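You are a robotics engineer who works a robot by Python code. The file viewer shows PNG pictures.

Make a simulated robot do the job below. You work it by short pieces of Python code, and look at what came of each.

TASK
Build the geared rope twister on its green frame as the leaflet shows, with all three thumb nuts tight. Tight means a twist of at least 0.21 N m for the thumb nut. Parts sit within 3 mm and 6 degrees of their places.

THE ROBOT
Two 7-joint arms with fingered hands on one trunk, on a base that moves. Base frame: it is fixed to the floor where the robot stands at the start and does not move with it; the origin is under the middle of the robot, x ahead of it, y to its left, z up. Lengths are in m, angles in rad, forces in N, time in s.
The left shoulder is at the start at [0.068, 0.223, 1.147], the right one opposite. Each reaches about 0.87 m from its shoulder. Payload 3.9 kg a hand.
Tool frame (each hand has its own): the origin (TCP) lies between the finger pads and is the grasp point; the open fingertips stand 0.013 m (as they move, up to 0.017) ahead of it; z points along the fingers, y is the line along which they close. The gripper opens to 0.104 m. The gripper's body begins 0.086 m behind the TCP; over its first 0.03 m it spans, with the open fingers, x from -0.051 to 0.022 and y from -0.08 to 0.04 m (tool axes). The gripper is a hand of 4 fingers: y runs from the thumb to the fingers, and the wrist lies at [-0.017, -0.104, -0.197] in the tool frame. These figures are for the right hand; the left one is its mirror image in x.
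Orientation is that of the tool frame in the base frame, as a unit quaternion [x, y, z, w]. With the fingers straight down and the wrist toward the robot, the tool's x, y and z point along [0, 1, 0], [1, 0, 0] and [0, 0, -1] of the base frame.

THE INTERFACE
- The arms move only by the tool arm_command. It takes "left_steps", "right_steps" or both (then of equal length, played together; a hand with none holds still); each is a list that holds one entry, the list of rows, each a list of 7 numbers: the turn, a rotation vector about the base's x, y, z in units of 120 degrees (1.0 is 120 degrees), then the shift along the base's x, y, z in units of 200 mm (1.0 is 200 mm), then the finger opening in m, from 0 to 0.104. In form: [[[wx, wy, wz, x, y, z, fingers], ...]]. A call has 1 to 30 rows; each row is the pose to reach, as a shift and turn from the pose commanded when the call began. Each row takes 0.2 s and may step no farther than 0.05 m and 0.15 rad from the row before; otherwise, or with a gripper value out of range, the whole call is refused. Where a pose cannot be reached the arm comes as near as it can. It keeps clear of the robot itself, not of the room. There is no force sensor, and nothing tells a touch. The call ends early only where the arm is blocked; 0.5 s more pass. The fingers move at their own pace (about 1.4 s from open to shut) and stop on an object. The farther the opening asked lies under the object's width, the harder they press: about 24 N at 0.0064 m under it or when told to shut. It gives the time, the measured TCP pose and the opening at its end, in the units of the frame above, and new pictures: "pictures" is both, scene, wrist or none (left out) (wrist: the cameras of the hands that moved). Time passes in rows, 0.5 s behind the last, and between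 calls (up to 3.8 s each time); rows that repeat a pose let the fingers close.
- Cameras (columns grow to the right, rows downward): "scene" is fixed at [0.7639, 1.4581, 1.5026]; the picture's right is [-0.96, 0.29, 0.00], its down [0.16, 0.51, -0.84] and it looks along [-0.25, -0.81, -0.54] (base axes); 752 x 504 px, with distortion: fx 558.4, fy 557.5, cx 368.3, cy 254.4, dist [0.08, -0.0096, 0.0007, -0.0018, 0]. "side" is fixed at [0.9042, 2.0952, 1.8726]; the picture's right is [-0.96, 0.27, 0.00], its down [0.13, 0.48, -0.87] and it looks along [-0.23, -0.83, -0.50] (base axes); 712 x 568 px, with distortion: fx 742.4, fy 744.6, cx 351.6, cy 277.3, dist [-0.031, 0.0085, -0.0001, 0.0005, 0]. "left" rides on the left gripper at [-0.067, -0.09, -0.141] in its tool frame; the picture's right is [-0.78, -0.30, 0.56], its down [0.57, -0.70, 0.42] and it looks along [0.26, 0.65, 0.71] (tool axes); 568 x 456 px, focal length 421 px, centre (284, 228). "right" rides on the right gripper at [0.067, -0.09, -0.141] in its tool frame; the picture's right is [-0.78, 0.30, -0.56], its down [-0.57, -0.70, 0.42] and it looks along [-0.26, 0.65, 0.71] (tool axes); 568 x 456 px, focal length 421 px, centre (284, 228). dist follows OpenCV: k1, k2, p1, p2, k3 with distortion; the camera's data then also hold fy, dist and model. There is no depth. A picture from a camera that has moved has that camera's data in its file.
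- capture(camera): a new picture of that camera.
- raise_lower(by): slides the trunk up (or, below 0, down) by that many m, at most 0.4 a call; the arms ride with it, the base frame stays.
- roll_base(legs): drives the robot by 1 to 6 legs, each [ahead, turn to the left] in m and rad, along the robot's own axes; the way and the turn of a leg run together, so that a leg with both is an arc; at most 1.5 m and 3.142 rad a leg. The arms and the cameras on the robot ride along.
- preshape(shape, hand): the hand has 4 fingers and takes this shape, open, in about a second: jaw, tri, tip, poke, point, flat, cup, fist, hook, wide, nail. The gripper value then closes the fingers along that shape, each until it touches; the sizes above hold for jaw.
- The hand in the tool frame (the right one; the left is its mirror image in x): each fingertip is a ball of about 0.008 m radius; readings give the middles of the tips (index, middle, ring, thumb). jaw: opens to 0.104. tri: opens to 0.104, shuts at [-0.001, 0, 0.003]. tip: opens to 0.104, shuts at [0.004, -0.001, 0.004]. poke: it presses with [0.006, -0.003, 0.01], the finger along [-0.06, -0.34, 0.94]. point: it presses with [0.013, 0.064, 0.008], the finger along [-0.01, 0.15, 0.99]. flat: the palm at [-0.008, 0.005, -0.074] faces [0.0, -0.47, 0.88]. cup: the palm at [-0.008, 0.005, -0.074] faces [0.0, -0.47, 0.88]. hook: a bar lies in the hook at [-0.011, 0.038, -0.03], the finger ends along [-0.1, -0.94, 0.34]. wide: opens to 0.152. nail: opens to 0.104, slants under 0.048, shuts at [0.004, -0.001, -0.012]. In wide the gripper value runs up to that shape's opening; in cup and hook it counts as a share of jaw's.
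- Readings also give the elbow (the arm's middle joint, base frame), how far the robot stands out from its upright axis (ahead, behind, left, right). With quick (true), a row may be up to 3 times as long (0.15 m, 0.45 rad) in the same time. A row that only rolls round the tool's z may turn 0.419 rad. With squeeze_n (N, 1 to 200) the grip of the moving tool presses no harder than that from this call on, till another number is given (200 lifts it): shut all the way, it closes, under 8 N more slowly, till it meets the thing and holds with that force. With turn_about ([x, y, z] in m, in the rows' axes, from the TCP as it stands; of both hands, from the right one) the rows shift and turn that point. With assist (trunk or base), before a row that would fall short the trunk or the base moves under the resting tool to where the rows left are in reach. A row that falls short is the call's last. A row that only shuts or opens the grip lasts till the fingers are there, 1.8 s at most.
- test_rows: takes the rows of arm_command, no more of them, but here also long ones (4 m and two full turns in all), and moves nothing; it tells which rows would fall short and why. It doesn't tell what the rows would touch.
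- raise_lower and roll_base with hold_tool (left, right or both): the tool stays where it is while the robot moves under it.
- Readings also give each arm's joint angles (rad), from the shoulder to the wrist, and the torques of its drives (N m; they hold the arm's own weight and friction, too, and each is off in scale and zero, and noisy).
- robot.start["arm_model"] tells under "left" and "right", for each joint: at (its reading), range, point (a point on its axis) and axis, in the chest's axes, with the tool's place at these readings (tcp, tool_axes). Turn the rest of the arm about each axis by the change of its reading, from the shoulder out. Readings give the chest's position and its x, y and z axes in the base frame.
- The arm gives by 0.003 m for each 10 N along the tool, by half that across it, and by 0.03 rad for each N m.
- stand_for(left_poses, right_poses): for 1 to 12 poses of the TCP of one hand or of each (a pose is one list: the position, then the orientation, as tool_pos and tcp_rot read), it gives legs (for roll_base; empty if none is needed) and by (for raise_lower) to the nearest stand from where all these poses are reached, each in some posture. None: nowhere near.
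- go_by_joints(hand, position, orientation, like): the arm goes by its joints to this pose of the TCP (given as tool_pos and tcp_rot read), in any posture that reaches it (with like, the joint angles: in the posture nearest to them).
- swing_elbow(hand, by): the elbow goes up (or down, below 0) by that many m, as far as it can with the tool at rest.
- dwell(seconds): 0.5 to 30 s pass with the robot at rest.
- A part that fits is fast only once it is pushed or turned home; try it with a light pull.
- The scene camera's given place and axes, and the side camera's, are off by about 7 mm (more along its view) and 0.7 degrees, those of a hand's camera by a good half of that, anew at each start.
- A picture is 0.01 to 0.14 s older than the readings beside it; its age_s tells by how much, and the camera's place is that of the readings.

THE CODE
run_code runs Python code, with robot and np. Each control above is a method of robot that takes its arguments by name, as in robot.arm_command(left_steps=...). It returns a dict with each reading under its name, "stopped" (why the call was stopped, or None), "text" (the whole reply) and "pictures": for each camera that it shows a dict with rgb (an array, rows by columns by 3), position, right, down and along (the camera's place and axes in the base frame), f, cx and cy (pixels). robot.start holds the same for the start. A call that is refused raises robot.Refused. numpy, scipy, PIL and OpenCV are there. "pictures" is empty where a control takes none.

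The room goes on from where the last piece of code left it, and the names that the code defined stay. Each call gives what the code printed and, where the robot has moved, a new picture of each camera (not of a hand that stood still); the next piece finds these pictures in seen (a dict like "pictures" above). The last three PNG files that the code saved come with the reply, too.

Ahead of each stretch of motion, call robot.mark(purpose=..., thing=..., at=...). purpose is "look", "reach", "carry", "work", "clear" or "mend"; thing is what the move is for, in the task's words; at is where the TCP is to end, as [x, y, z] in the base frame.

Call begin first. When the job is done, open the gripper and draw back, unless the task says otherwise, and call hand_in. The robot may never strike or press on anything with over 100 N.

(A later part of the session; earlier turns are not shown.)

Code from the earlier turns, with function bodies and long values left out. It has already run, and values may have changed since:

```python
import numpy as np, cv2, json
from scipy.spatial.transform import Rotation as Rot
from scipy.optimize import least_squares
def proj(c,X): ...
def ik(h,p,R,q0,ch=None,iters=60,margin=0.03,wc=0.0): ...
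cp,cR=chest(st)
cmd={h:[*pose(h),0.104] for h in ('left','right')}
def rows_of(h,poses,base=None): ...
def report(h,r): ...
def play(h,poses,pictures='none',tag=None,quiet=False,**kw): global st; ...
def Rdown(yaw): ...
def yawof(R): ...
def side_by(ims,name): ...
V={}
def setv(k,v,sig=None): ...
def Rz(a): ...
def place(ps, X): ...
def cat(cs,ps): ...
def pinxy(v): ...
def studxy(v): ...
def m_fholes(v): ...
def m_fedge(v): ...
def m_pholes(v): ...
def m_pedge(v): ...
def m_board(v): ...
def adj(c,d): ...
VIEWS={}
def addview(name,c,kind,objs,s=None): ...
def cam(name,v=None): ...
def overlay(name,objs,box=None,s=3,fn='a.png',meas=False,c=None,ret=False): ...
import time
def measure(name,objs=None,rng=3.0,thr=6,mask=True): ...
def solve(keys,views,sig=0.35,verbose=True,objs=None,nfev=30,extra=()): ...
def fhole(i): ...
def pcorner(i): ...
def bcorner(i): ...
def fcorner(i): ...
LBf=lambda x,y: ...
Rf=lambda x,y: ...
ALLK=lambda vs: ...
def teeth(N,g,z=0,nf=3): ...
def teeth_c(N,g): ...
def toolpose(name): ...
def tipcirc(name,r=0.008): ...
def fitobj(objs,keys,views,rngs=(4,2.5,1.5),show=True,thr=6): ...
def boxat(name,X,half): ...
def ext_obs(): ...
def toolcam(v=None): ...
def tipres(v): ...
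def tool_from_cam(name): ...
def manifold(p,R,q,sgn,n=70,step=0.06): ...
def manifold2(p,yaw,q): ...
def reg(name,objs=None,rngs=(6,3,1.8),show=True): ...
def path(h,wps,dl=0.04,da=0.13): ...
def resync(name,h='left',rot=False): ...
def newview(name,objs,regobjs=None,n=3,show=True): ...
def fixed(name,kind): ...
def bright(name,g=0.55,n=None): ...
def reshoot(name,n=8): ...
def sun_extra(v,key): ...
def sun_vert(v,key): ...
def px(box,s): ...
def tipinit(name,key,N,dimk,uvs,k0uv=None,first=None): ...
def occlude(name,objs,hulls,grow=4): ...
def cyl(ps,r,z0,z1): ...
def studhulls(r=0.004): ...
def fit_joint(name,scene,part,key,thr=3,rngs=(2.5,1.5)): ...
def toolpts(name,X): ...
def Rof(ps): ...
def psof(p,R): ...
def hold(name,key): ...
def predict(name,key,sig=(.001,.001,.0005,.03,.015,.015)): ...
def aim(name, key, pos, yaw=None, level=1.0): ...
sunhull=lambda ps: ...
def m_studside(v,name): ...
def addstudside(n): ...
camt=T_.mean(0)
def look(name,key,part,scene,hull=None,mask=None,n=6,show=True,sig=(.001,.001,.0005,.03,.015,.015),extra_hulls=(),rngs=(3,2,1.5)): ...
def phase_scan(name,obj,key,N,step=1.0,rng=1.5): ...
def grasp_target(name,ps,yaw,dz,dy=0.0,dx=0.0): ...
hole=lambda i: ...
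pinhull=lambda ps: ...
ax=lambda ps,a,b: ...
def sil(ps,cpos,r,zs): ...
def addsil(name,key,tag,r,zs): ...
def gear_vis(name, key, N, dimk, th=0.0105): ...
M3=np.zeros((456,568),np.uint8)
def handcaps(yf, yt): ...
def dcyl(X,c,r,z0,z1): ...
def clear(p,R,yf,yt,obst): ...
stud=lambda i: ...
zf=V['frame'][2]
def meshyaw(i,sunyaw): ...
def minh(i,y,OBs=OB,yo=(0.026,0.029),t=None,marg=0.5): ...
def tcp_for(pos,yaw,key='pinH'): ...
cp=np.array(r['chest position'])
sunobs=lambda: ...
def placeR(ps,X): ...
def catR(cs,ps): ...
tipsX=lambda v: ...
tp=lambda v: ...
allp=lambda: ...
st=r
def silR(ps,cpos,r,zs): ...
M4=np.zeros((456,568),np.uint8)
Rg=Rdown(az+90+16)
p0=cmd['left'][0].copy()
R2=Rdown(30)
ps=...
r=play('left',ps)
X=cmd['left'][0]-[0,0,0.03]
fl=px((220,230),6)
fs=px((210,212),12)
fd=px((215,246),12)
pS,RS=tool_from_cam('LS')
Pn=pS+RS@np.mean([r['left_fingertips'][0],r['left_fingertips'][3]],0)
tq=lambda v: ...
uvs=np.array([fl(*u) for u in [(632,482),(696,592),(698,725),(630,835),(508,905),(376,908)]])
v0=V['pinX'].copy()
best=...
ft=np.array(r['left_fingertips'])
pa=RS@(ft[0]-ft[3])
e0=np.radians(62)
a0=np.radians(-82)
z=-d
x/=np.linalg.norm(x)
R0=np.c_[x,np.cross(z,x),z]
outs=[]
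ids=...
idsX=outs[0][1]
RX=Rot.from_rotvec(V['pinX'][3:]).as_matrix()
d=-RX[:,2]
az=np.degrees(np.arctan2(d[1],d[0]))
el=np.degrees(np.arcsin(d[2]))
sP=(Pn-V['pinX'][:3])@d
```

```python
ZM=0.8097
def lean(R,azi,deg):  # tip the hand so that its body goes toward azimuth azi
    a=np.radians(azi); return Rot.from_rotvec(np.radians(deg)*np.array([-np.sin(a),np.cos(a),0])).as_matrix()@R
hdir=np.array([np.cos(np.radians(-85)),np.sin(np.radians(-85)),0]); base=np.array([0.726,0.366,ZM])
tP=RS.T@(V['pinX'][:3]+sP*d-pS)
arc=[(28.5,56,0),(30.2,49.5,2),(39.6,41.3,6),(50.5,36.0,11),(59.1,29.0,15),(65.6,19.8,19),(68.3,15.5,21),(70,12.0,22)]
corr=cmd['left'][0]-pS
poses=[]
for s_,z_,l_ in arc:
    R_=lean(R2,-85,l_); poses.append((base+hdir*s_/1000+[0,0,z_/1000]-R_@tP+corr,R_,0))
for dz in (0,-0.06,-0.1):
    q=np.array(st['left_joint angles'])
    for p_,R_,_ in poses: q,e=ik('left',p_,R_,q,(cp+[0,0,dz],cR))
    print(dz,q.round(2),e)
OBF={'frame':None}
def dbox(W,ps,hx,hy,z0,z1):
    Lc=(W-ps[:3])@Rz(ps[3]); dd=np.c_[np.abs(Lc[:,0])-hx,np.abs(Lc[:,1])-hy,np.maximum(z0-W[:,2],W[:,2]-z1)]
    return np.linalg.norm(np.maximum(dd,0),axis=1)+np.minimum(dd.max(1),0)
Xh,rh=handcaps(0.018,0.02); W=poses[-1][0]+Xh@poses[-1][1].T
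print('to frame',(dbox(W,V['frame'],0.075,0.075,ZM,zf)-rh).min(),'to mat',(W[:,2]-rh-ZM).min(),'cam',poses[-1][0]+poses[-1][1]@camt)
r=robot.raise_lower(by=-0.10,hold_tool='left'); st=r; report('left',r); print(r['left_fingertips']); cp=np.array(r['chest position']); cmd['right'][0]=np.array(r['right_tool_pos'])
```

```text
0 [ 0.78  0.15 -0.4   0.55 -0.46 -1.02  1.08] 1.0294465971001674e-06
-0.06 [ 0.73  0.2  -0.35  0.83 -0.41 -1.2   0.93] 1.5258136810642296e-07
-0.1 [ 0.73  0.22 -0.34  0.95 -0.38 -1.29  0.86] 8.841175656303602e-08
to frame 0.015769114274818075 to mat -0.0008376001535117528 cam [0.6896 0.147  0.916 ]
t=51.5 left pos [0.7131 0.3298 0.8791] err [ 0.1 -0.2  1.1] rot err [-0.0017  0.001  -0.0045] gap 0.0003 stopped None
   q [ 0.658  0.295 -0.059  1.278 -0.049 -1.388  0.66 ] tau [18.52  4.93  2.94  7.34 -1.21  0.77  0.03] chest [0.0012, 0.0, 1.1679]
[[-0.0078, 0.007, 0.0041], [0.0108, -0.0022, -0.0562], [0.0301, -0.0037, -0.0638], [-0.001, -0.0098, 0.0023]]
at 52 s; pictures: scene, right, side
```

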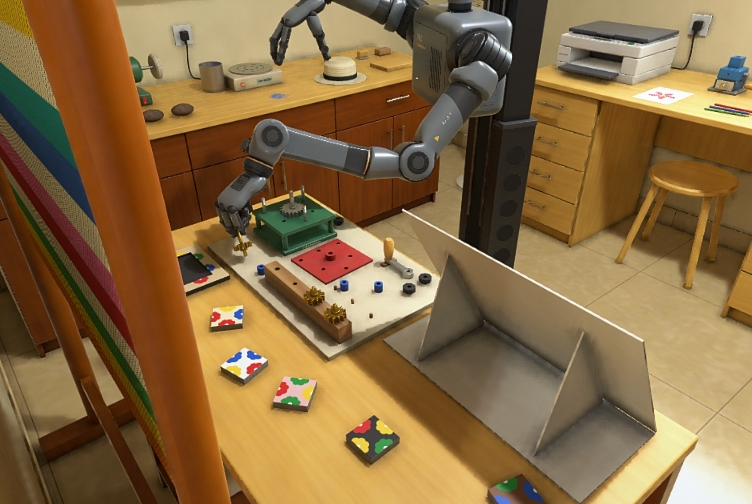

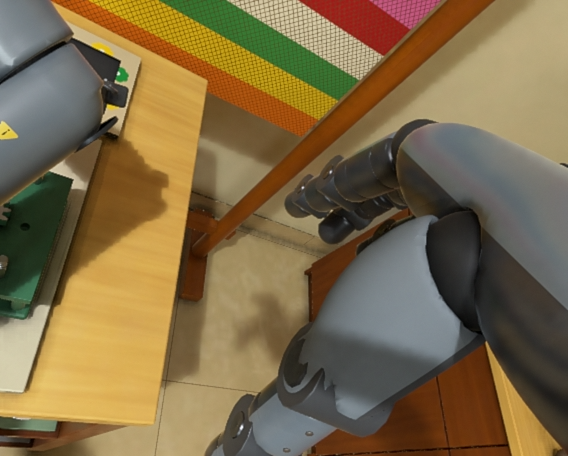

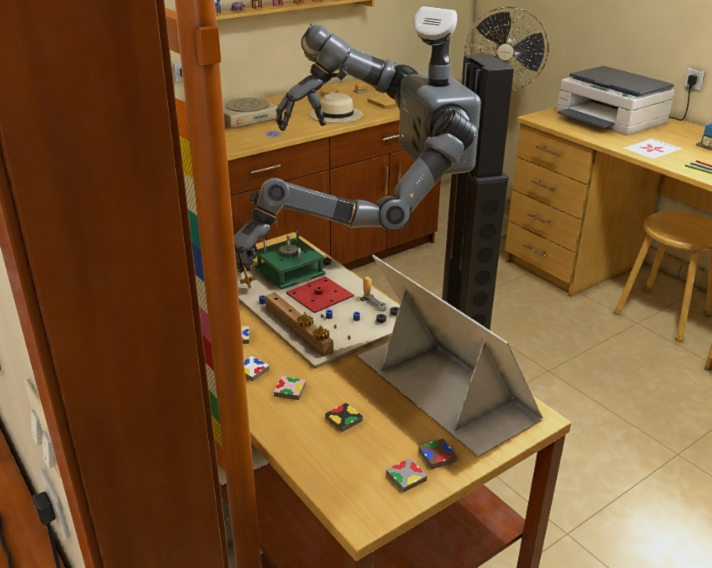

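```python
arc=[(28.5,56,0),(30.2,49.5,2),(35,45.7,4),(39.6,41.3,6),(45,39,8.5),(50.5,36.0,11),(59.1,29.0,15),(65.6,19.8,19),(68.3,15.5,21),(69.3,13.0,22)]
poses=[]
for s_,z_,l_ in arc:
    R_=lean(R2,-85,l_); poses.append((base+hdir*s_/1000+[0,0,z_/1000]-R_@tP+corr,R_,0))
r=play('left',poses); print(r['left_fingertips'])
look('LT',None,None,[],mask=M4)
fixed('S9','S'); X=base+hdir*0.045+[0,0,0.02]
side_by([overlay('LT',[],(190,210,400,420),3.4,c=bright('LT',0.7),ret=True),overlay('S9',[toolpts('LT',r['left_fingertips'])],boxat('S9',X,30),12,c=bright('S9',0.7),ret=True)],'a.png')
```

```text
t=53.9 left pos [0.7299 0.2965 0.8272] err [ 0.2944 -0.2527  1.8897] rot err [ 0.0018  0.0009 -0.0031] gap 0.0001 stopped None
   q [ 0.735  0.227 -0.342  0.956 -0.375 -1.293  0.86 ] tau [17.16  2.38  3.26  6.76 -0.89  0.3  -0.03] chest [-0.0005, -0.0009, 1.1667]
[[-0.007, 0.0042, 0.0037], [0.0108, -0.0022, -0.0562], [0.0301, -0.0037, -0.0638], [0.0015, -0.005, 0.0023]]
LT tool [729.303  295.9463 827.9147] err [-0.3027 -0.8064  2.6044] rot [ 0.0018 -0.001  -0.003 ]
at 54 s; pictures: scene, left, side, a.png
```

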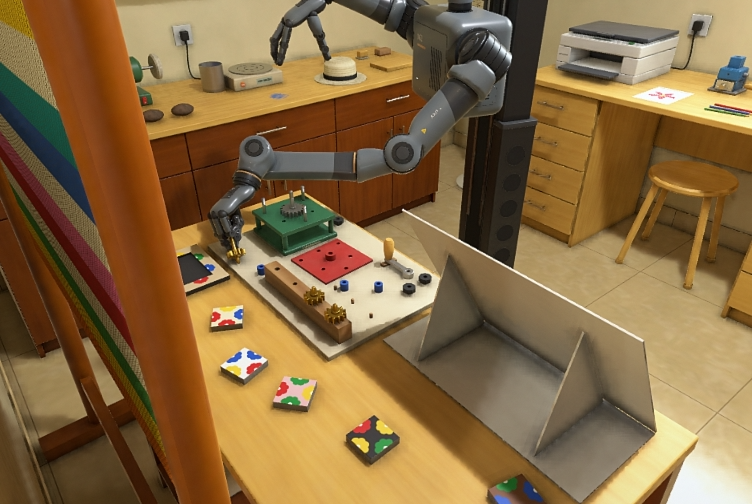

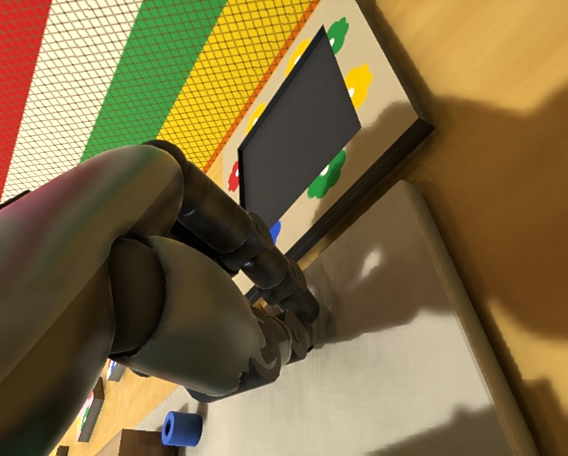

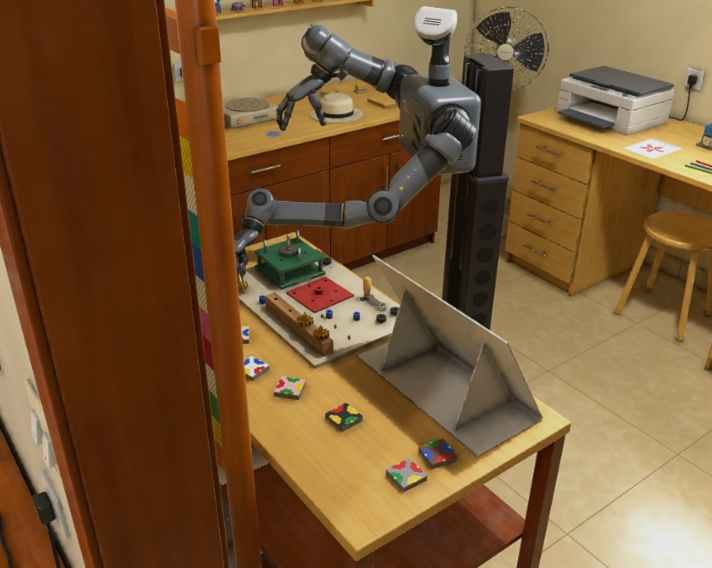

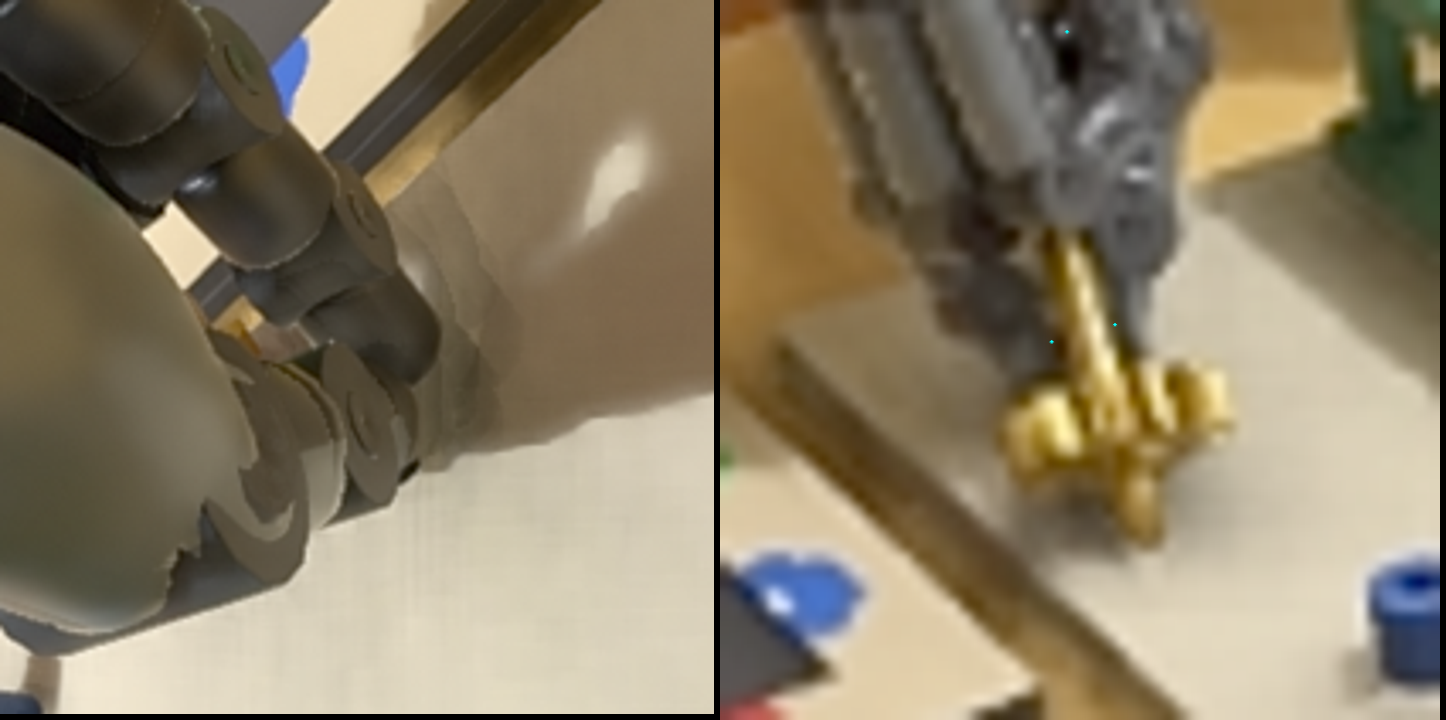

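```python
fs=px(boxat('S9',X,30),12)
def restpose(x,y,az,el,zc,ph=0):
    d=np.array([np.cos(el)*np.cos(az),np.cos(el)*np.sin(az),np.sin(el)]); z=-d; xx=np.cross([0,0,1.],z);xx/=np.linalg.norm(xx)
    return np.r_[x,y,zc,Rot.from_matrix(np.c_[xx,np.cross(z,xx),z]@Rz(ph)).as_rotvec()]
def rf(x):
    ps=restpose(x[0],x[1],x[2],np.radians(46.2),0.8248); c=cam('S9')
    return np.r_[proj(c,placeR(ps,[(0,0,0.019)]))[0]-fs(1143-720,540),proj(c,placeR(ps,[(0,0,-0.048)]))[0]-fs(1064-720,228),proj(c,placeR(ps,[(0,0,-0.005)]))[0]-fs(1116-720,425)]
s_=least_squares(rf,[0.727,0.35,-1.45]); print(s_.x,np.degrees(s_.x[2]),s_.fun)
V['pinX']=restpose(*s_.x,np.radians(46.2),0.8248)
pT,RT=tool_from_cam('LT'); print('tip in tool',RT.T@(tp(V)[0]-pT)*1000,tp(V))
fixed('D9','D')
side_by([overlay('S9',[allp()],boxat('S9',X,30),12,c=bright('S9',0.7),ret=True),overlay('D9',[allp()],boxat('D9',X,30),12,c=bright('D9',0.7),ret=True)],'a.png')
```

```text
[ 0.7281  0.3427 -1.4863] -85.15585658274041 [ 0.24    0.8198 -0.2066 -1.225  -0.0337  0.3074]
tip in tool [ 20.8901  12.8543 -24.1338] [[0.7309 0.3096 0.8594]]
at 54 s; pictures: a.png
```

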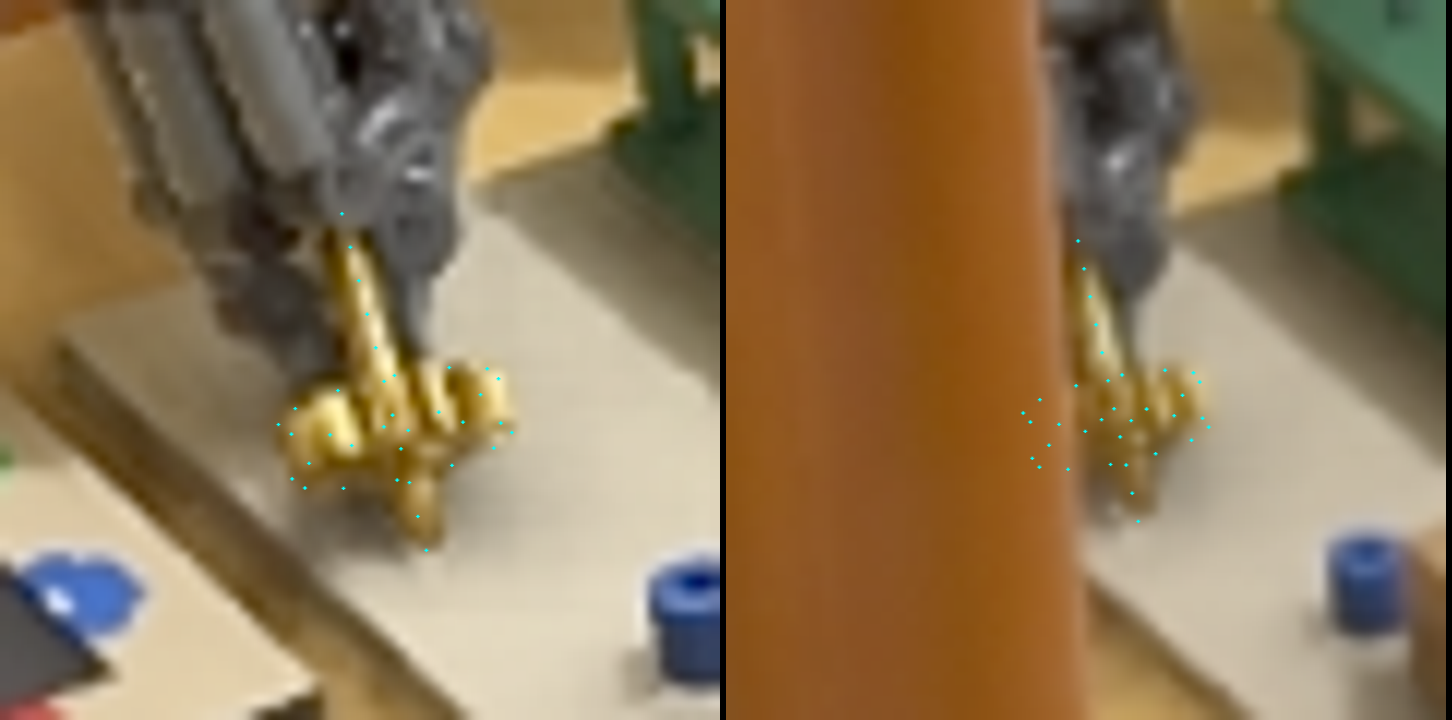

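```python
tipmid=np.array([-0.0028,-0.0004,0.003]); R3=lean(R2,-85,10)
p0,R0,_=cmd['left']; p0=p0.copy()
corr=np.array([0.0003,0.0006,-0.0015])
def at_tip(P_,R_): return np.array(P_)-R_@tipmid+corr
T0=tp(V)[0]
ps=path('left',[(p0+hdir*0.008+[0,0,0.018],R0,0,1),(at_tip(T0+hdir*0.024+[0,0,0.016],lean(R2,-85,16)),lean(R2,-85,16),0,2),(at_tip(T0+hdir*0.0+[0,0,0.024],R3),R3,0,1),(at_tip(T0-hdir*0.02+[0,0,0.014],R3),R3,0,1)])
r=play('left',ps); print(r['left_fingertips'])
look('LU',None,None,[],mask=M4); fitobj(['board'],['d_LU'],['LU'],(3,2,1.5))
fixed('S10','S')
side_by([overlay('LU',[allp()],(220,230,400,410),4,c=bright('LU',0.7),ret=True),overlay('S10',[allp(),toolpts('LU',r['left_fingertips'])],boxat('S10',X,30),12,c=bright('S10',0.7),ret=True)],'a.png')
```

```text
t=55.5 left pos [0.7278 0.3316 0.877 ] err [-0.6966 -0.6191  1.6311] rot err [ 0.0063 -0.0038  0.0018] gap 0.0001 stopped None
   q [ 0.721  0.284 -0.147  1.141 -0.195 -1.349  0.691] tau [18.65  3.83  2.93  7.08 -1.28  0.48  0.06] chest [-0.0003, -0.0011, 1.1667]
[[-0.007, 0.0042, 0.0037], [0.0108, -0.0022, -0.0562], [0.0301, -0.0037, -0.0638], [0.0015, -0.005, 0.0023]]
LU tool [727.6938 330.9308 878.3049] err [-0.8028 -1.2884  2.936 ] rot [ 0.007  -0.0008  0.0008]
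LU/board:64,0.17
   d_LU [-0.11 -0.79  1.52 -0.3  -1.15  0.52] +- [0.4  0.34 0.29 1.21 1.31 1.27]
at 56 s; pictures: scene, left, side, a.png
```

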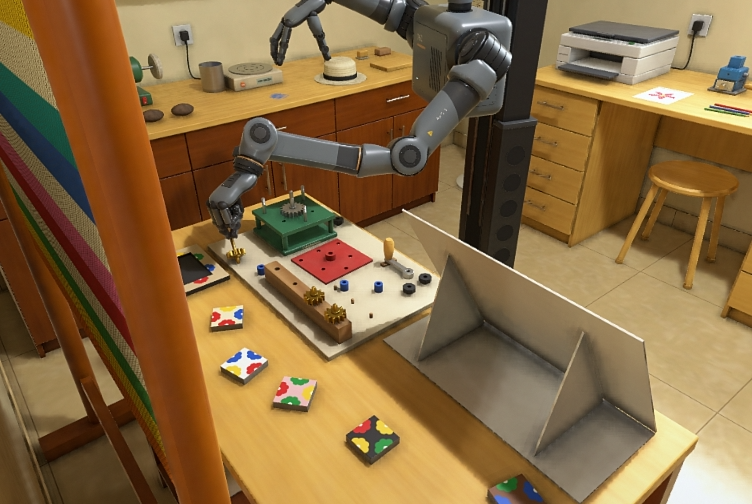

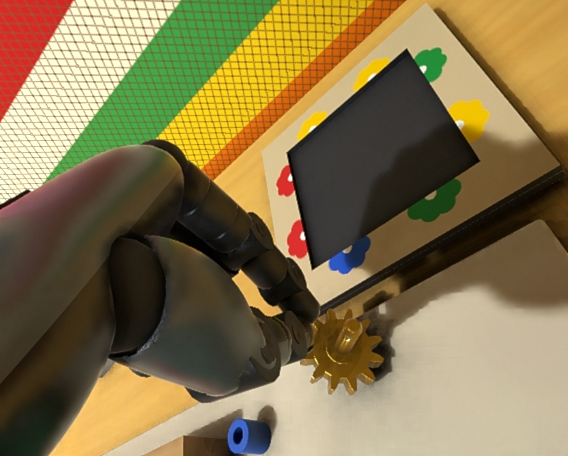

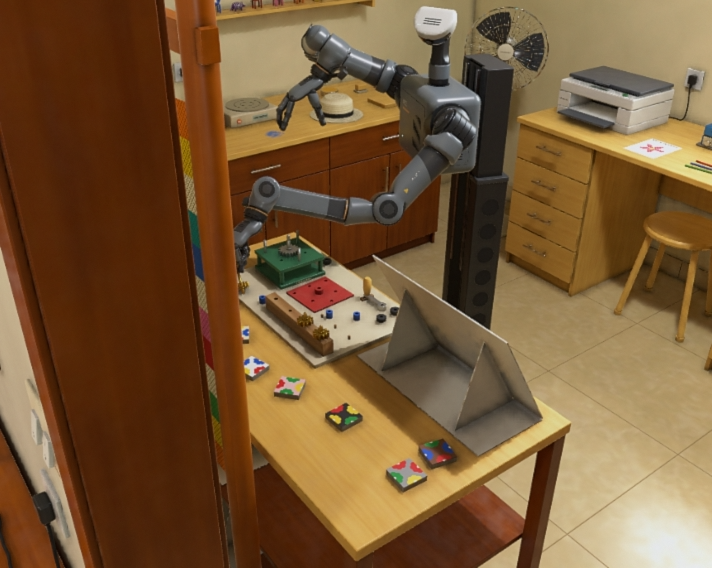

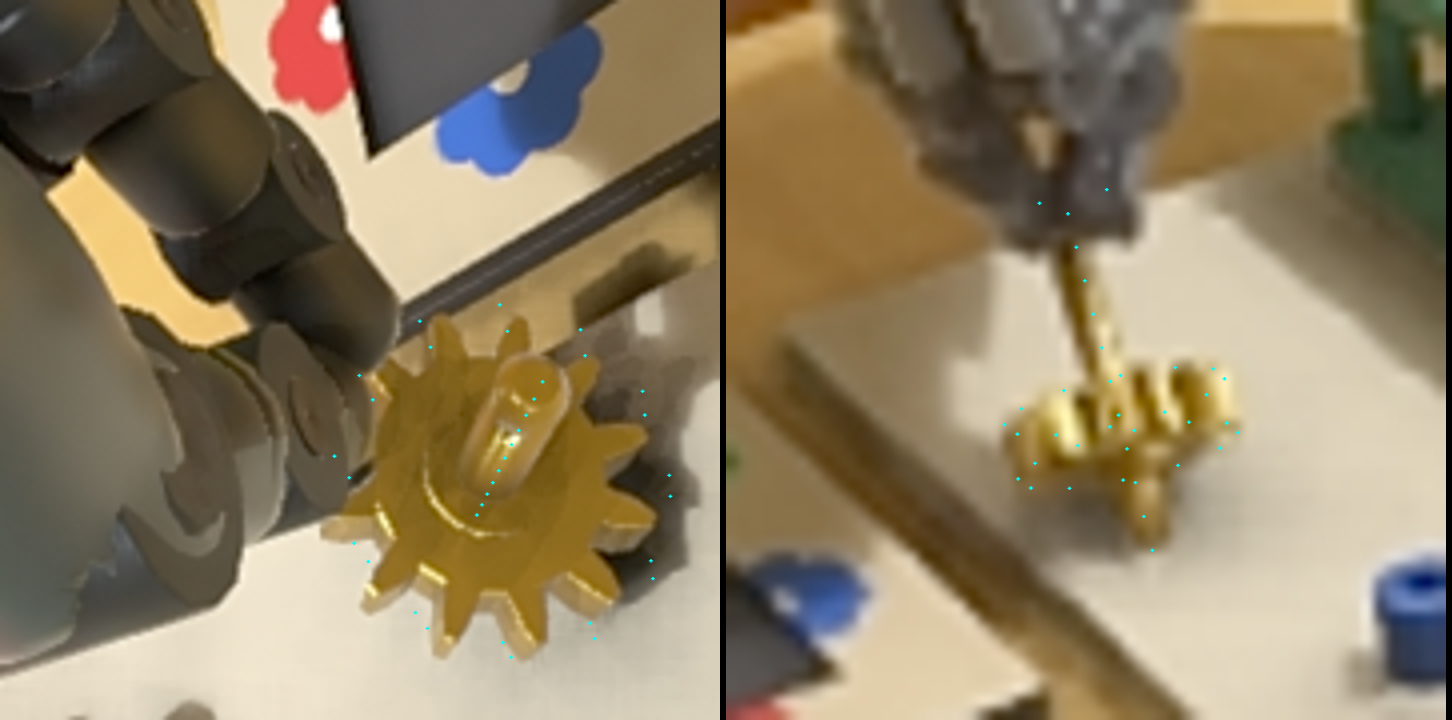

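```python
fl=px((220,230),4)
uvs=np.array([fl(*u) for u in [(438,315),(520,317),(595,362),(645,432),(652,520),(612,598),(533,645),(442,645),(366,600),(323,525)]])
def fit_tips(name,uvs,extra_views=(),extra=()):
    v0=V['pinX'].copy(); best=None
    for ph in np.radians(np.arange(0,30,3)):
        V['pinX']=np.r_[v0[:3],Rot.from_matrix(Rot.from_rotvec(v0[3:]).as_matrix()@Rz(ph)).as_rotvec()]
        u=proj(cam(name),tipsX(V))
        for k0 in range(12):
            for sg in (1,-1):
                ids=[(k0+sg*i)%12 for i in range(len(uvs))]; e=u[ids]-uvs; sc_=np.linalg.norm(e-e.mean(0),axis=1).mean()+0.1*np.linalg.norm(e.mean(0))
                if best is None or sc_<best[0]: best=(sc_,V['pinX'].copy(),ids)
    V['pinX']=best[1]; ids=best[2]; VIEWS[name]['pts']['xt']=(lambda v:tipsX(v)[ids],uvs,0.7)
    solve(['pinX'],[name,*extra_views],objs=['xs','xq','xt'],extra=extra)
VIEWS['LU']['pts']['xs']=(tp,fl(527,385),0.7)
VIEWS['S10']['pts']={'xq':(tq,px(boxat('S10',X,30),12)(1148-726,540),0.8)}
fit_tips('LU',uvs,['S10'],extra=[lambda v:(v['pinX'][2]-0.8248)/0.0007])
RX=Rot.from_rotvec(V['pinX'][3:]).as_matrix(); d=-RX[:,2]; az=np.degrees(np.arctan2(d[1],d[0])); el=np.degrees(np.arcsin(d[2])); print(az,el,tp(V),tq(V))
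hdir=np.array([np.cos(np.radians(az)),np.sin(np.radians(az)),0]); up=np.array([0,0,1.]); e_=np.radians(el)
edge=V['pinX'][:3]-0.020*(-np.sin(e_)*hdir+np.cos(e_)*up); print('edge',edge); edge[2]=ZM
pU,RU=tool_from_cam('LU'); corr=cmd['left'][0]-pU; print(corr)
def arcpt(e,s=0.036,off=0.009):
    e=np.radians(e); a=np.cos(e)*hdir+np.sin(e)*up; n=-np.sin(e)*hdir+np.cos(e)*up
    return edge+s*a+(0.020+off)*n if e>=0 else edge+0.0105*hdir+(s-0.0105)*a+(0.020+off)*n
P_=[arcpt(el,off=0.015)]+[arcpt(e) for e in (42,34,26,18,10,2,-6,-13,-18)]
print(np.array(P_))
r=play('left',[(at_tip(p_,R3),R3,0) for p_ in P_])
fixed('S11','S')
overlay('S11',[],boxat('S11',X,30),12,'a.png',c=bright('S11',0.7))
```

```text
LU/xs:2,0.88 LU/xt:20,0.73 S10/xq:2,1.27
   pinX [  726.7    344.32   825.95  -182.47 -2793.96 -1117.77] +- [ 0.18  0.42  0.52  8.88  8.11 11.27]
-84.01936818775386 45.901396864421706 [[0.7302 0.3111 0.8604]] [[0.7253 0.3575 0.8123]]
edge [0.7282 0.33   0.812 ]
[-0.0006  0.0005 -0.0022]
[[0.7282 0.3301 0.8599]
 [0.729  0.3227 0.8553]
 [0.7296 0.3165 0.8539]
 [0.7302 0.3105 0.8515]
 [0.7308 0.3049 0.8484]
 [0.7314 0.2998 0.8445]
 [0.7318 0.2953 0.8399]
 [0.7323 0.2914 0.8359]
 [0.7326 0.2884 0.8322]
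 [0.7328 0.2866 0.8294]]
t=58.0 left pos [0.7296 0.2878 0.8329] err [-1.5422 -1.3441  2.318 ] rot err [ 0.0063 -0.0038  0.0018] gap 0.0001 stopped None
   q [ 0.712  0.211 -0.211  1.049 -0.262 -1.283  0.803] tau [16.5   2.4   2.61  6.19 -0.67  0.36  0.01] chest [-0.001, -0.001, 1.1667]
at 58 s; pictures: scene, left, side, a.png
```

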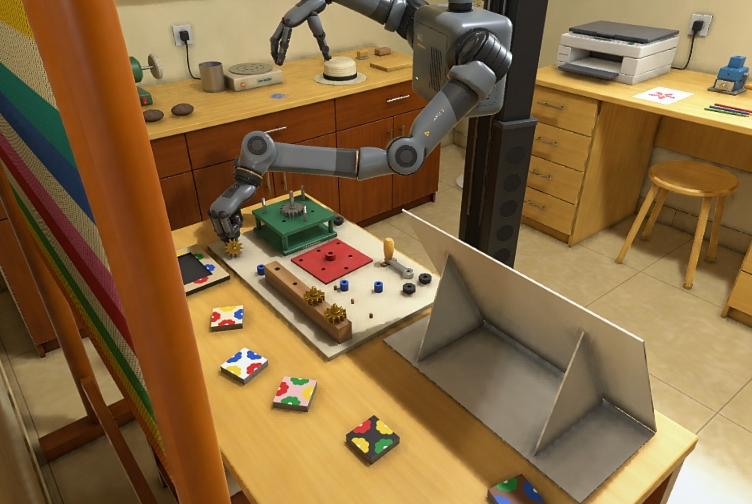

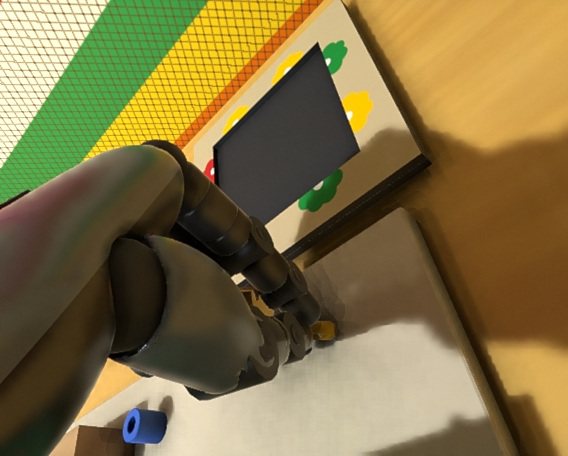

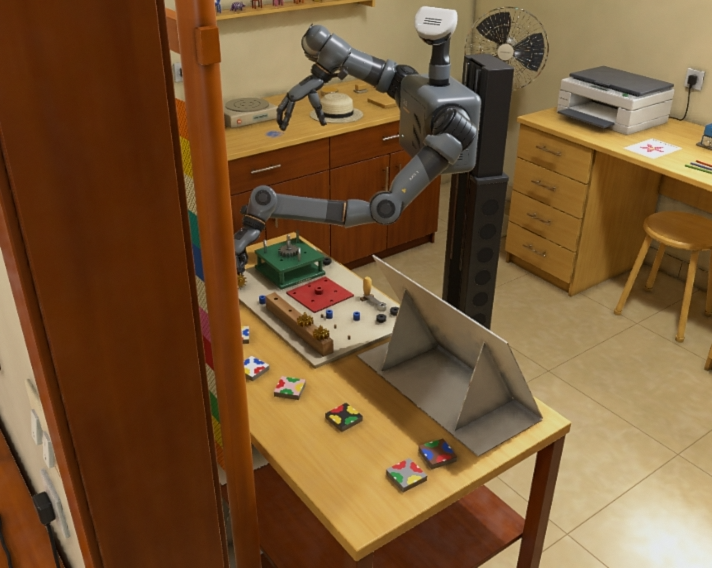

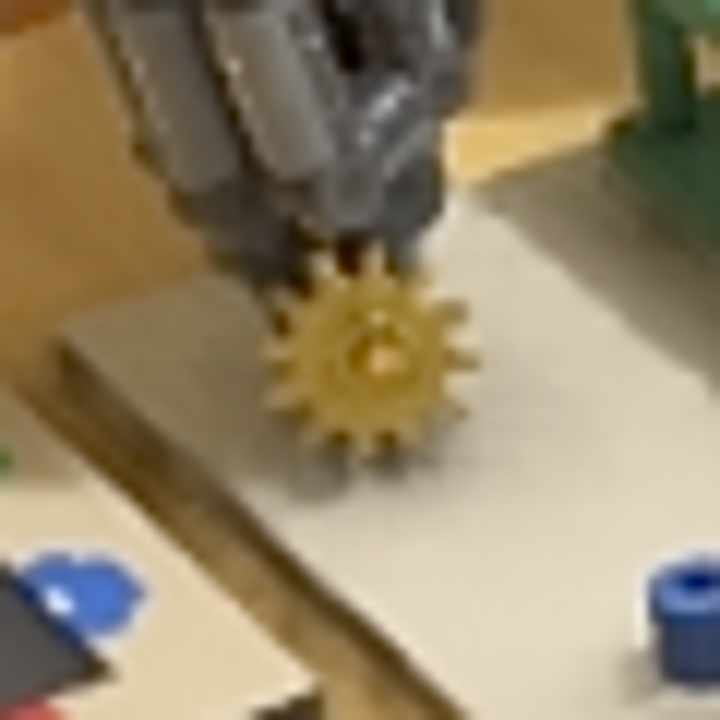

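```python
el2=np.radians(-26); top=edge+hdir*0.0099+up*0.0226
V['pinX']=restpose(top[0],top[1],np.radians(az),el2,top[2],0)
gp=placeR(V['pinX'],[(0,0,0.012)])[0]; print(gp)
R4=lean(Rdown(az+90+27),az+180,44)
p0=cmd['left'][0].copy(); tipmid=np.array([-0.0035,-0.001,0.0035])
pre=gp-R4[:,2]*0.032
Rm=lean(Rdown(az+90+26),az+180,12)
ps=path('left',[(p0+[0,-0.002,0.025],R3,0,1),(at_tip(gp+hdir*0.02+up*0.045,Rm),Rm,0.012),(at_tip(pre,R4),R4,0.026)],da=0.13)
tr=robot.test_rows(left_steps=rows_of('left',ps)); print(tr['text'])
Xh,rh=handcaps(0.02,0.022); W=at_tip(gp,R4)+Xh@R4.T; print('to mat',(W[:,2]-rh-ZM).min(),'to spacer',(dcyl(W,(0.686,0.408),0.01,ZM,ZM+0.018)-rh).min(),'frame',(dbox(W,V['frame'],0.075,0.075,ZM,zf)-rh).min())
assert tr['text'].startswith('every')
r=play('left',ps); print(r['left_fingertips'])
look('LV',None,None,[],mask=M4)
fixed('S12','S')
side_by([overlay('LV',[allp()],(220,230,400,410),4,c=bright('LV',0.7),ret=True),overlay('S12',[allp(),toolpts('LV',r['left_fingertips'])],boxat('S12',X,30),12,c=bright('S12',0.7),ret=True)],'a.png')
```

```text
[0.7281 0.3309 0.8376]
every row is in reach
left fingertips at the last pose, as now bent (base frame): [[0.73, 0.352, 0.859], [0.711, 0.402, 0.893], [0.699, 0.417, 0.887], [0.718, 0.355, 0.857]]
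to mat 0.0009331615939537352 to spacer 0.01809208506333839 frame 0.04177100660546178
t=60.3 left pos [0.7236 0.3565 0.8569] err [-0.3686 -1.9447 -1.4722] rot err [-0.003  -0.004   0.0028] gap 0.0269 stopped None
   q [ 0.749  0.333  0.421  1.011  0.527 -1.319  0.485] tau [17.96  7.21  0.32  8.25 -0.22  0.49 -0.05] chest [-0.0002, -0.0005, 1.1667]
[[-0.0092, 0.0202, 0.0034], [0.0112, -0.0042, -0.0459], [0.0305, -0.0077, -0.054], [-0.0001, -0.0222, 0.0031]]
LV tool [722.7597 360.3131 856.4687] err [-1.2089  1.8684 -1.9036] rot [-0.0008 -0.0039  0.002 ]
at 60 s; pictures: scene, left, side, a.png
```

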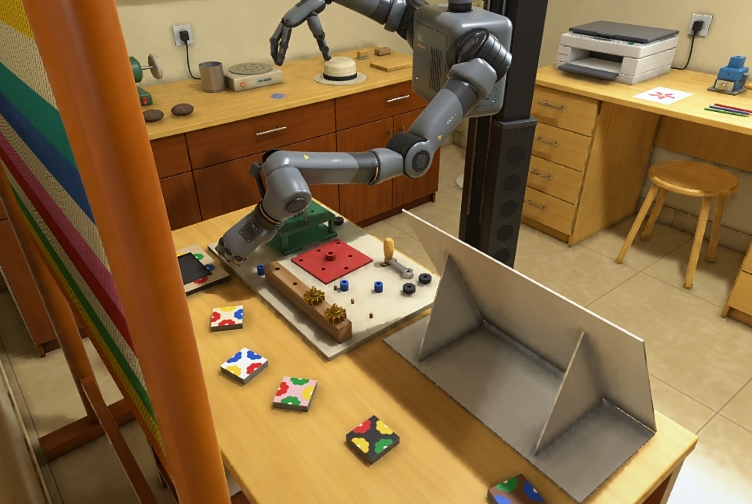

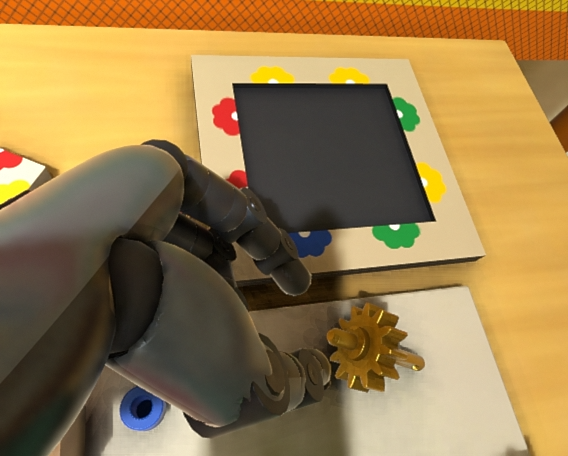

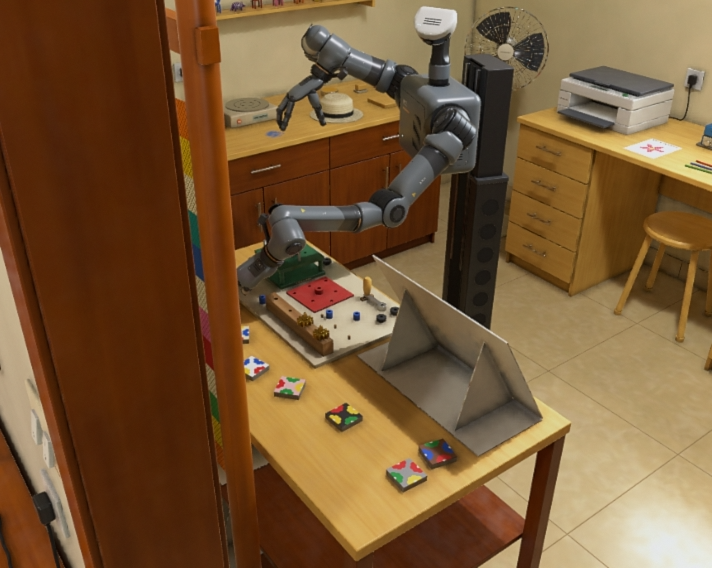

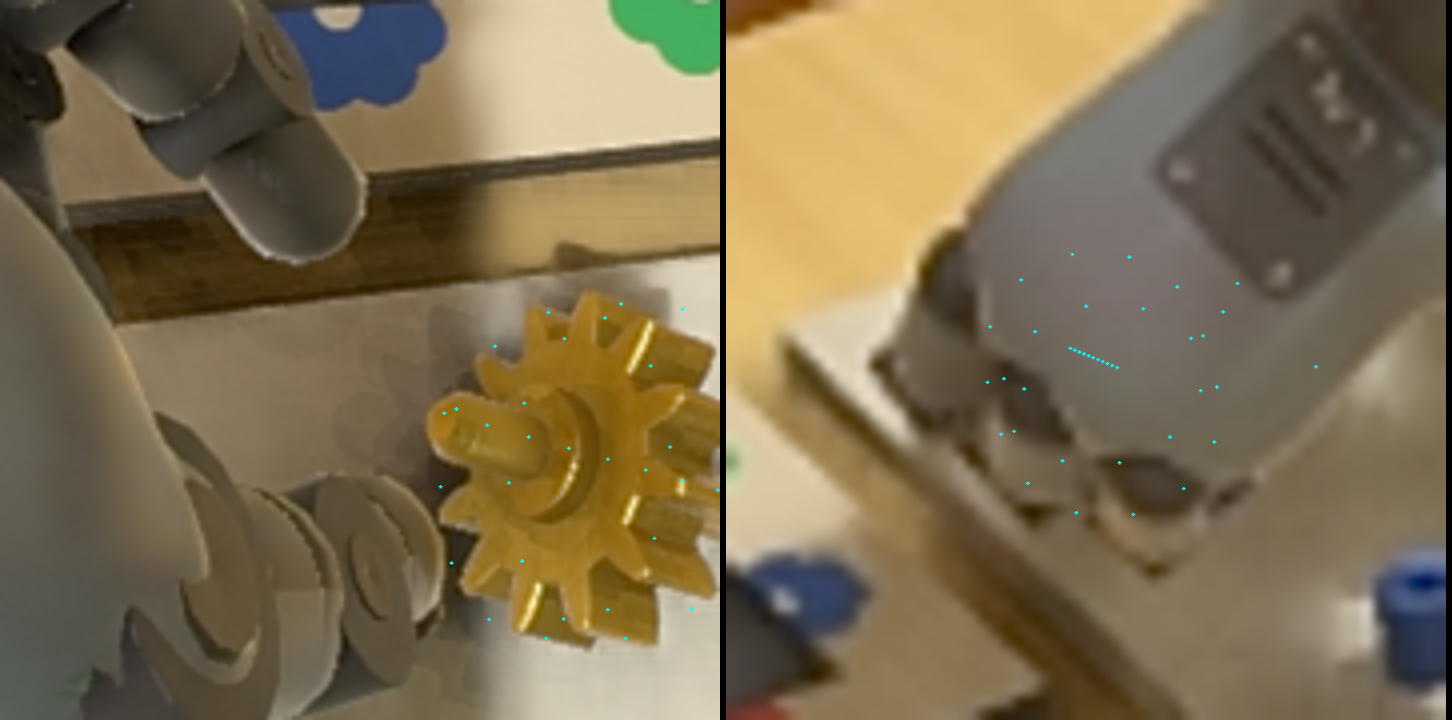

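```python
fitobj(['board'],['d_LV'],['LV'],(3,2,1.5)); fitobj(['board'],['d_LT'],['LT'],(3,2,1.5))
T_,_=ext_obs(); camt=np.median(T_,0); print(camt*1000,T_.std(0)*1000)
SC={'fholes','fedge','pholes','pedge','board','tile','sun','studs','hc','h1','h2','h3'}
vs=['L0','LA','LB','R0','S0','D0','LC','LD','LE','LG','LH','LI','LK','LL','LN','LO','LP','LQ','LS','LT','LU','LV']
SC|={'ss_'+n for n in ('LG','LH','LI','LK','LO')}
occlude('LO',['pedge'],[place(V['frame'],[(sx*0.075,sy*0.075,z) for sx in(1,-1) for sy in (1,-1) for z in (0,-0.06)])]); measure('LO',['pedge','pholes'],rng=1.5)
t=time.time()
solve(ALLK(vs)+['sun','tile','tdim','stud'],vs,objs=SC,extra=[tipres],nfev=4); print(time.time()-t, tipres(V).round(1))
```

```text
LV/board:34,0.14
   d_LV [-0.19 -0.74  0.25 -1.98  0.82  0.38] +- [0.46 0.36 0.43 1.33 1.48 1.53]
LT/board:43,0.12
   d_LT [-0.71 -0.04  0.7   2.16 -0.61 -0.42] +- [0.34 0.35 0.51 1.35 1.28 1.51]
[ -68.1656  -90.3852 -139.3592] [0.8624 0.7644 0.8611]
L0/fholes:64,0.28 L0/fedge:64,0.13 L0/pholes:96,0.43 L0/pedge:80,0.38 L0/board:64,0.18 L0/sun:136,0.21 L0/tile:40,0.29 LA/fholes:64,0.16 LA/fedge:61,0.17 LA/pholes:96,0.40 LA/pedge:72,0.19 LA/board:64,0.15 LA/sun:136,0.17 LB/pholes:16,0.64 LB/pedge:11,0.21 LB/board:60,0.10 LB/sun:139,0.21 LB/tile:20,0.07 R0/fholes:16,0.47 R0/fedge:37,0.15 R0/board:64,0.14 S0/fholes:62,0.26 S0/pholes:96,0.18 S0/hc:2,0.20 S0/h1:2,0.13 S0/h2:2,0.07 S0/h3:2,0.13 D0/pholes:94,0.23 D0/hc:2,0.24 D0/h1:2,0.10 D0/h2:2,0.24 D0/h3:2,0.16 LC/board:35,0.13 LC/sun:121,0.22 LC/tile:17,0.14 LD/fholes:64,0.17 LD/fedge:66,0.15 LD/pholes:96,0.46 LD/pedge:77,0.27 LD/board:62,0.19 LD/sun:100,0.17 LE/board:29,0.08 LE/sun:69,0.30 LG/fholes:33,0.25 LG/fedge:29,0.17 LG/board:64,0.10 LG/ss_LG:22,0.53 LG/studs:24,0.14 LH/fholes:16,0.34 LH/fedge:44,0.38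 LH/board:64,0.09 LH/ss_LH:24,0.36 LH/studs:24,0.30 LI/fholes:16,0.30 LI/fedge:35,0.30 LI/board:64,0.11 LI/studs:23,0.33 LI/ss_LI:24,0.67 LK/fholes:31,0.24 LK/fedge:43,0.23 LK/board:55,0.11 LK/studs:23,0.16 LK/ss_LK:22,0.53 LL/board:17,0.13 LL/tile:38,0.16 LN/board:35,0.10 LN/tile:39,0.22 LO/fholes:41,0.27 LO/fedge:31,0.32 LO/pedge:28,0.14 LO/studs:12,0.21 LO/ss_LO:12,0.51 LO/pholes:44,0.36 LP/board:28,0.13 LP/tile:12,0.13 LP/pedge:22,0.12 LQ/tile:40,0.32 LQ/pedge:12,0.10 LQ/board:3,0.16 LS/board:62,0.08 LT/board:43,0.09 LU/board:64,0.10 LV/board:34,0.15
   frame [  578.28   266.93   872.58 -2792.03] +- [0.45 0.4  0.83 1.26]
   fdim [71.96 45.    5.31  4.43] +- [0.04 0.02 0.07 0.03]
   plate [  525.16   406.77   816.7  -2720.  ] +- [0.45 0.43 0.84 1.36]
   pdim [68.46 59.92 67.85 54.17 39.97 54.31  4.56  4.4 ] +- [0.07 0.12 0.12 0.09 0.11 0.15 0.05 0.06]
   board [857.3  345.01 813.1  360.05] +- [0.54 0.44 0.81 1.47]
   bdim [58.63 58.71] +- [0.09 0.06]
   extL [-1.96 -4.58 -2.46 -2.35  1.63 -6.02] +- [0.52 0.55 0.71 1.07 0.87 1.04]
   extR [ 1.12  1.38  0.61 -4.2   0.83  6.3 ] +- [1.52 1.25 1.61 2.56 3.34 3.22]
   extS [ -0.26  -2.56   5.94  -0.15  -4.69 -12.26] +- [5.01 4.75 4.48 3.75 3.98 2.93]
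   extD [-0.19  2.12 -1.32  2.8  -1.54  6.94] +- [6.32 6.07 7.95 3.   3.12 4.39]
   d_L0 [ 0.3   0.48  0.25  0.81  0.48 -0.75] +- [0.43 0.36 0.36 0.77 0.86 0.77]
   d_LA [ 0.52  0.05 -0.59  1.71 -1.1  -1.81] +- [0.36 0.35 0.27 0.81 0.91 0.75]
   d_LB [-0.3  -0.24 -0.47  0.21 -0.7  -0.95] +- [0.3  0.31 0.26 0.9  1.01 0.8 ]
   d_R0 [ 0.03  0.03  0.01 -0.34  0.07  0.51] +- [0.59 0.59 0.59 1.93 1.94 1.93]
   d_LC [-0.61 -1.05  0.33 -1.19  0.09  0.28] +- [0.3  0.33 0.32 1.12 1.1  0.87]
   d_LD [ 0.16  0.37 -0.08 -0.7   1.15  0.09] +- [0.34 0.34 0.27 0.82 0.88 0.75]
   d_LE [-0.18  0.94 -0.58  0.96  0.02  0.66] +- [0.3  0.31 0.34 1.25 1.33 0.95]
   d_LG [ 0.45  1.36 -0.73 -0.4  -0.47  0.28] +- [0.28 0.28 0.24 0.79 0.91 1.11]
   d_LH [ 0.25  0.03  0.28 -0.48  0.11 -0.92] +- [0.25 0.25 0.24 0.76 0.92 1.11]
   d_LI [ 0.07 -0.31 -0.42 -0.65  0.7   0.05] +- [0.25 0.24 0.23 0.75 0.92 1.1 ]
   d_LK [-0.03  0.04 -0.28 -0.53  1.47  0.74] +- [0.29 0.28 0.25 0.79 0.91 1.08]
   d_LL [ 0.56 -0.17 -0.45 -0.48 -2.63  0.8 ] +- [0.44 0.44 0.42 1.29 1.35 1.48]
   d_LN [ 0.26 -0.58 -0.07 -1.74 -1.11 -0.99] +- [0.48 0.45 0.42 1.22 1.26 1.05]
   d_LO [ 0.59 -0.13  0.47  0.77  0.21  0.86] +- [0.45 0.42 0.39 1.02 1.27 1.13]
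   d_LP [ 0.2  -0.32  0.35  0.38 -1.25  0.14] +- [0.42 0.36 0.32 1.1  1.32 1.03]
   d_LQ [-0.51 -0.67 -0.   -1.78  0.88  0.9 ] +- [0.44 0.4  0.32 1.38 1.36 1.47]
   d_LS [-0.24 -0.19  0.48 -0.25  0.08 -0.12] +- [0.44 0.38 0.36 1.27 1.38 1.42]
   d_LT [-0.37  0.27  0.35  1.7  -0.   -0.05] +- [0.43 0.38 0.53 1.43 1.36 1.54]
   d_LU [ 0.06 -0.4   0.85 -0.07 -1.07  0.27] +- [0.43 0.37 0.36 1.29 1.38 1.35]
   d_LV [-0.09 -0.12  0.34  0.18  0.53 -0.  ] +- [0.53 0.4  0.47 1.47 1.72 1.59]
   sun [652.8  457.79 860.8  359.18] +- [0.46 0.38 0.84 1.54]
   tile [ 767.31  536.97  813.17 -146.54] +- [0.67 0.51 0.96 3.37]
   tdim [28.89] +- [0.09]
   stud [40.28  3.  ] +- [0.11 0.03]
20.203707456588745 [-0.8 -0.2 -0.8 -1.2 -0.6 -0.9 -0.3 -0.3 -0.2 -0.4 -0.3  0.1]
at 60 s; pictures: none, as the robot has not moved
```

```python
fc=V['frame'][:3].copy(); zf=fc[2]; fyaw=V['frame'][3]+np.pi
OB={'sN':(stud(0),0.004,zf,zf+0.04),'sF':(stud(1),0.004,zf,zf+0.04),'sL':(stud(2),0.004,zf,zf+0.04),'sun':(fc,0.0296,zf,zf+0.0137),'shaft':(fc,0.005,zf,zf+0.0565)}
setv('sunF',[*(fc+[0,0,0.0135]),V['sunF'][3],0,0],[.0004,.0004,.003,.2,.01,.01]); VIEWS['LO']['mask']=M3
fitobj(['sunF'],['sunF'],['LK','LO'],(2,1.5),thr=2); print((V['sunF'][:3]-fc)*1000,np.degrees(V['sunF'][3]))
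overlay('LV',[],(315,290,435,410),9,'a.png',c=bright('LV',0.8))
```

```text
LK/sunF:140,0.25 LO/sunF:144,0.22
   sunF [578.8  266.53 886.08 375.32   2.11  -0.81] +- [0.03 0.05 0.11 1.18 3.14 3.74]
[ 0.5116 -0.4037 13.4987] 21.504428563555088
at 60 s; pictures: a.png
```

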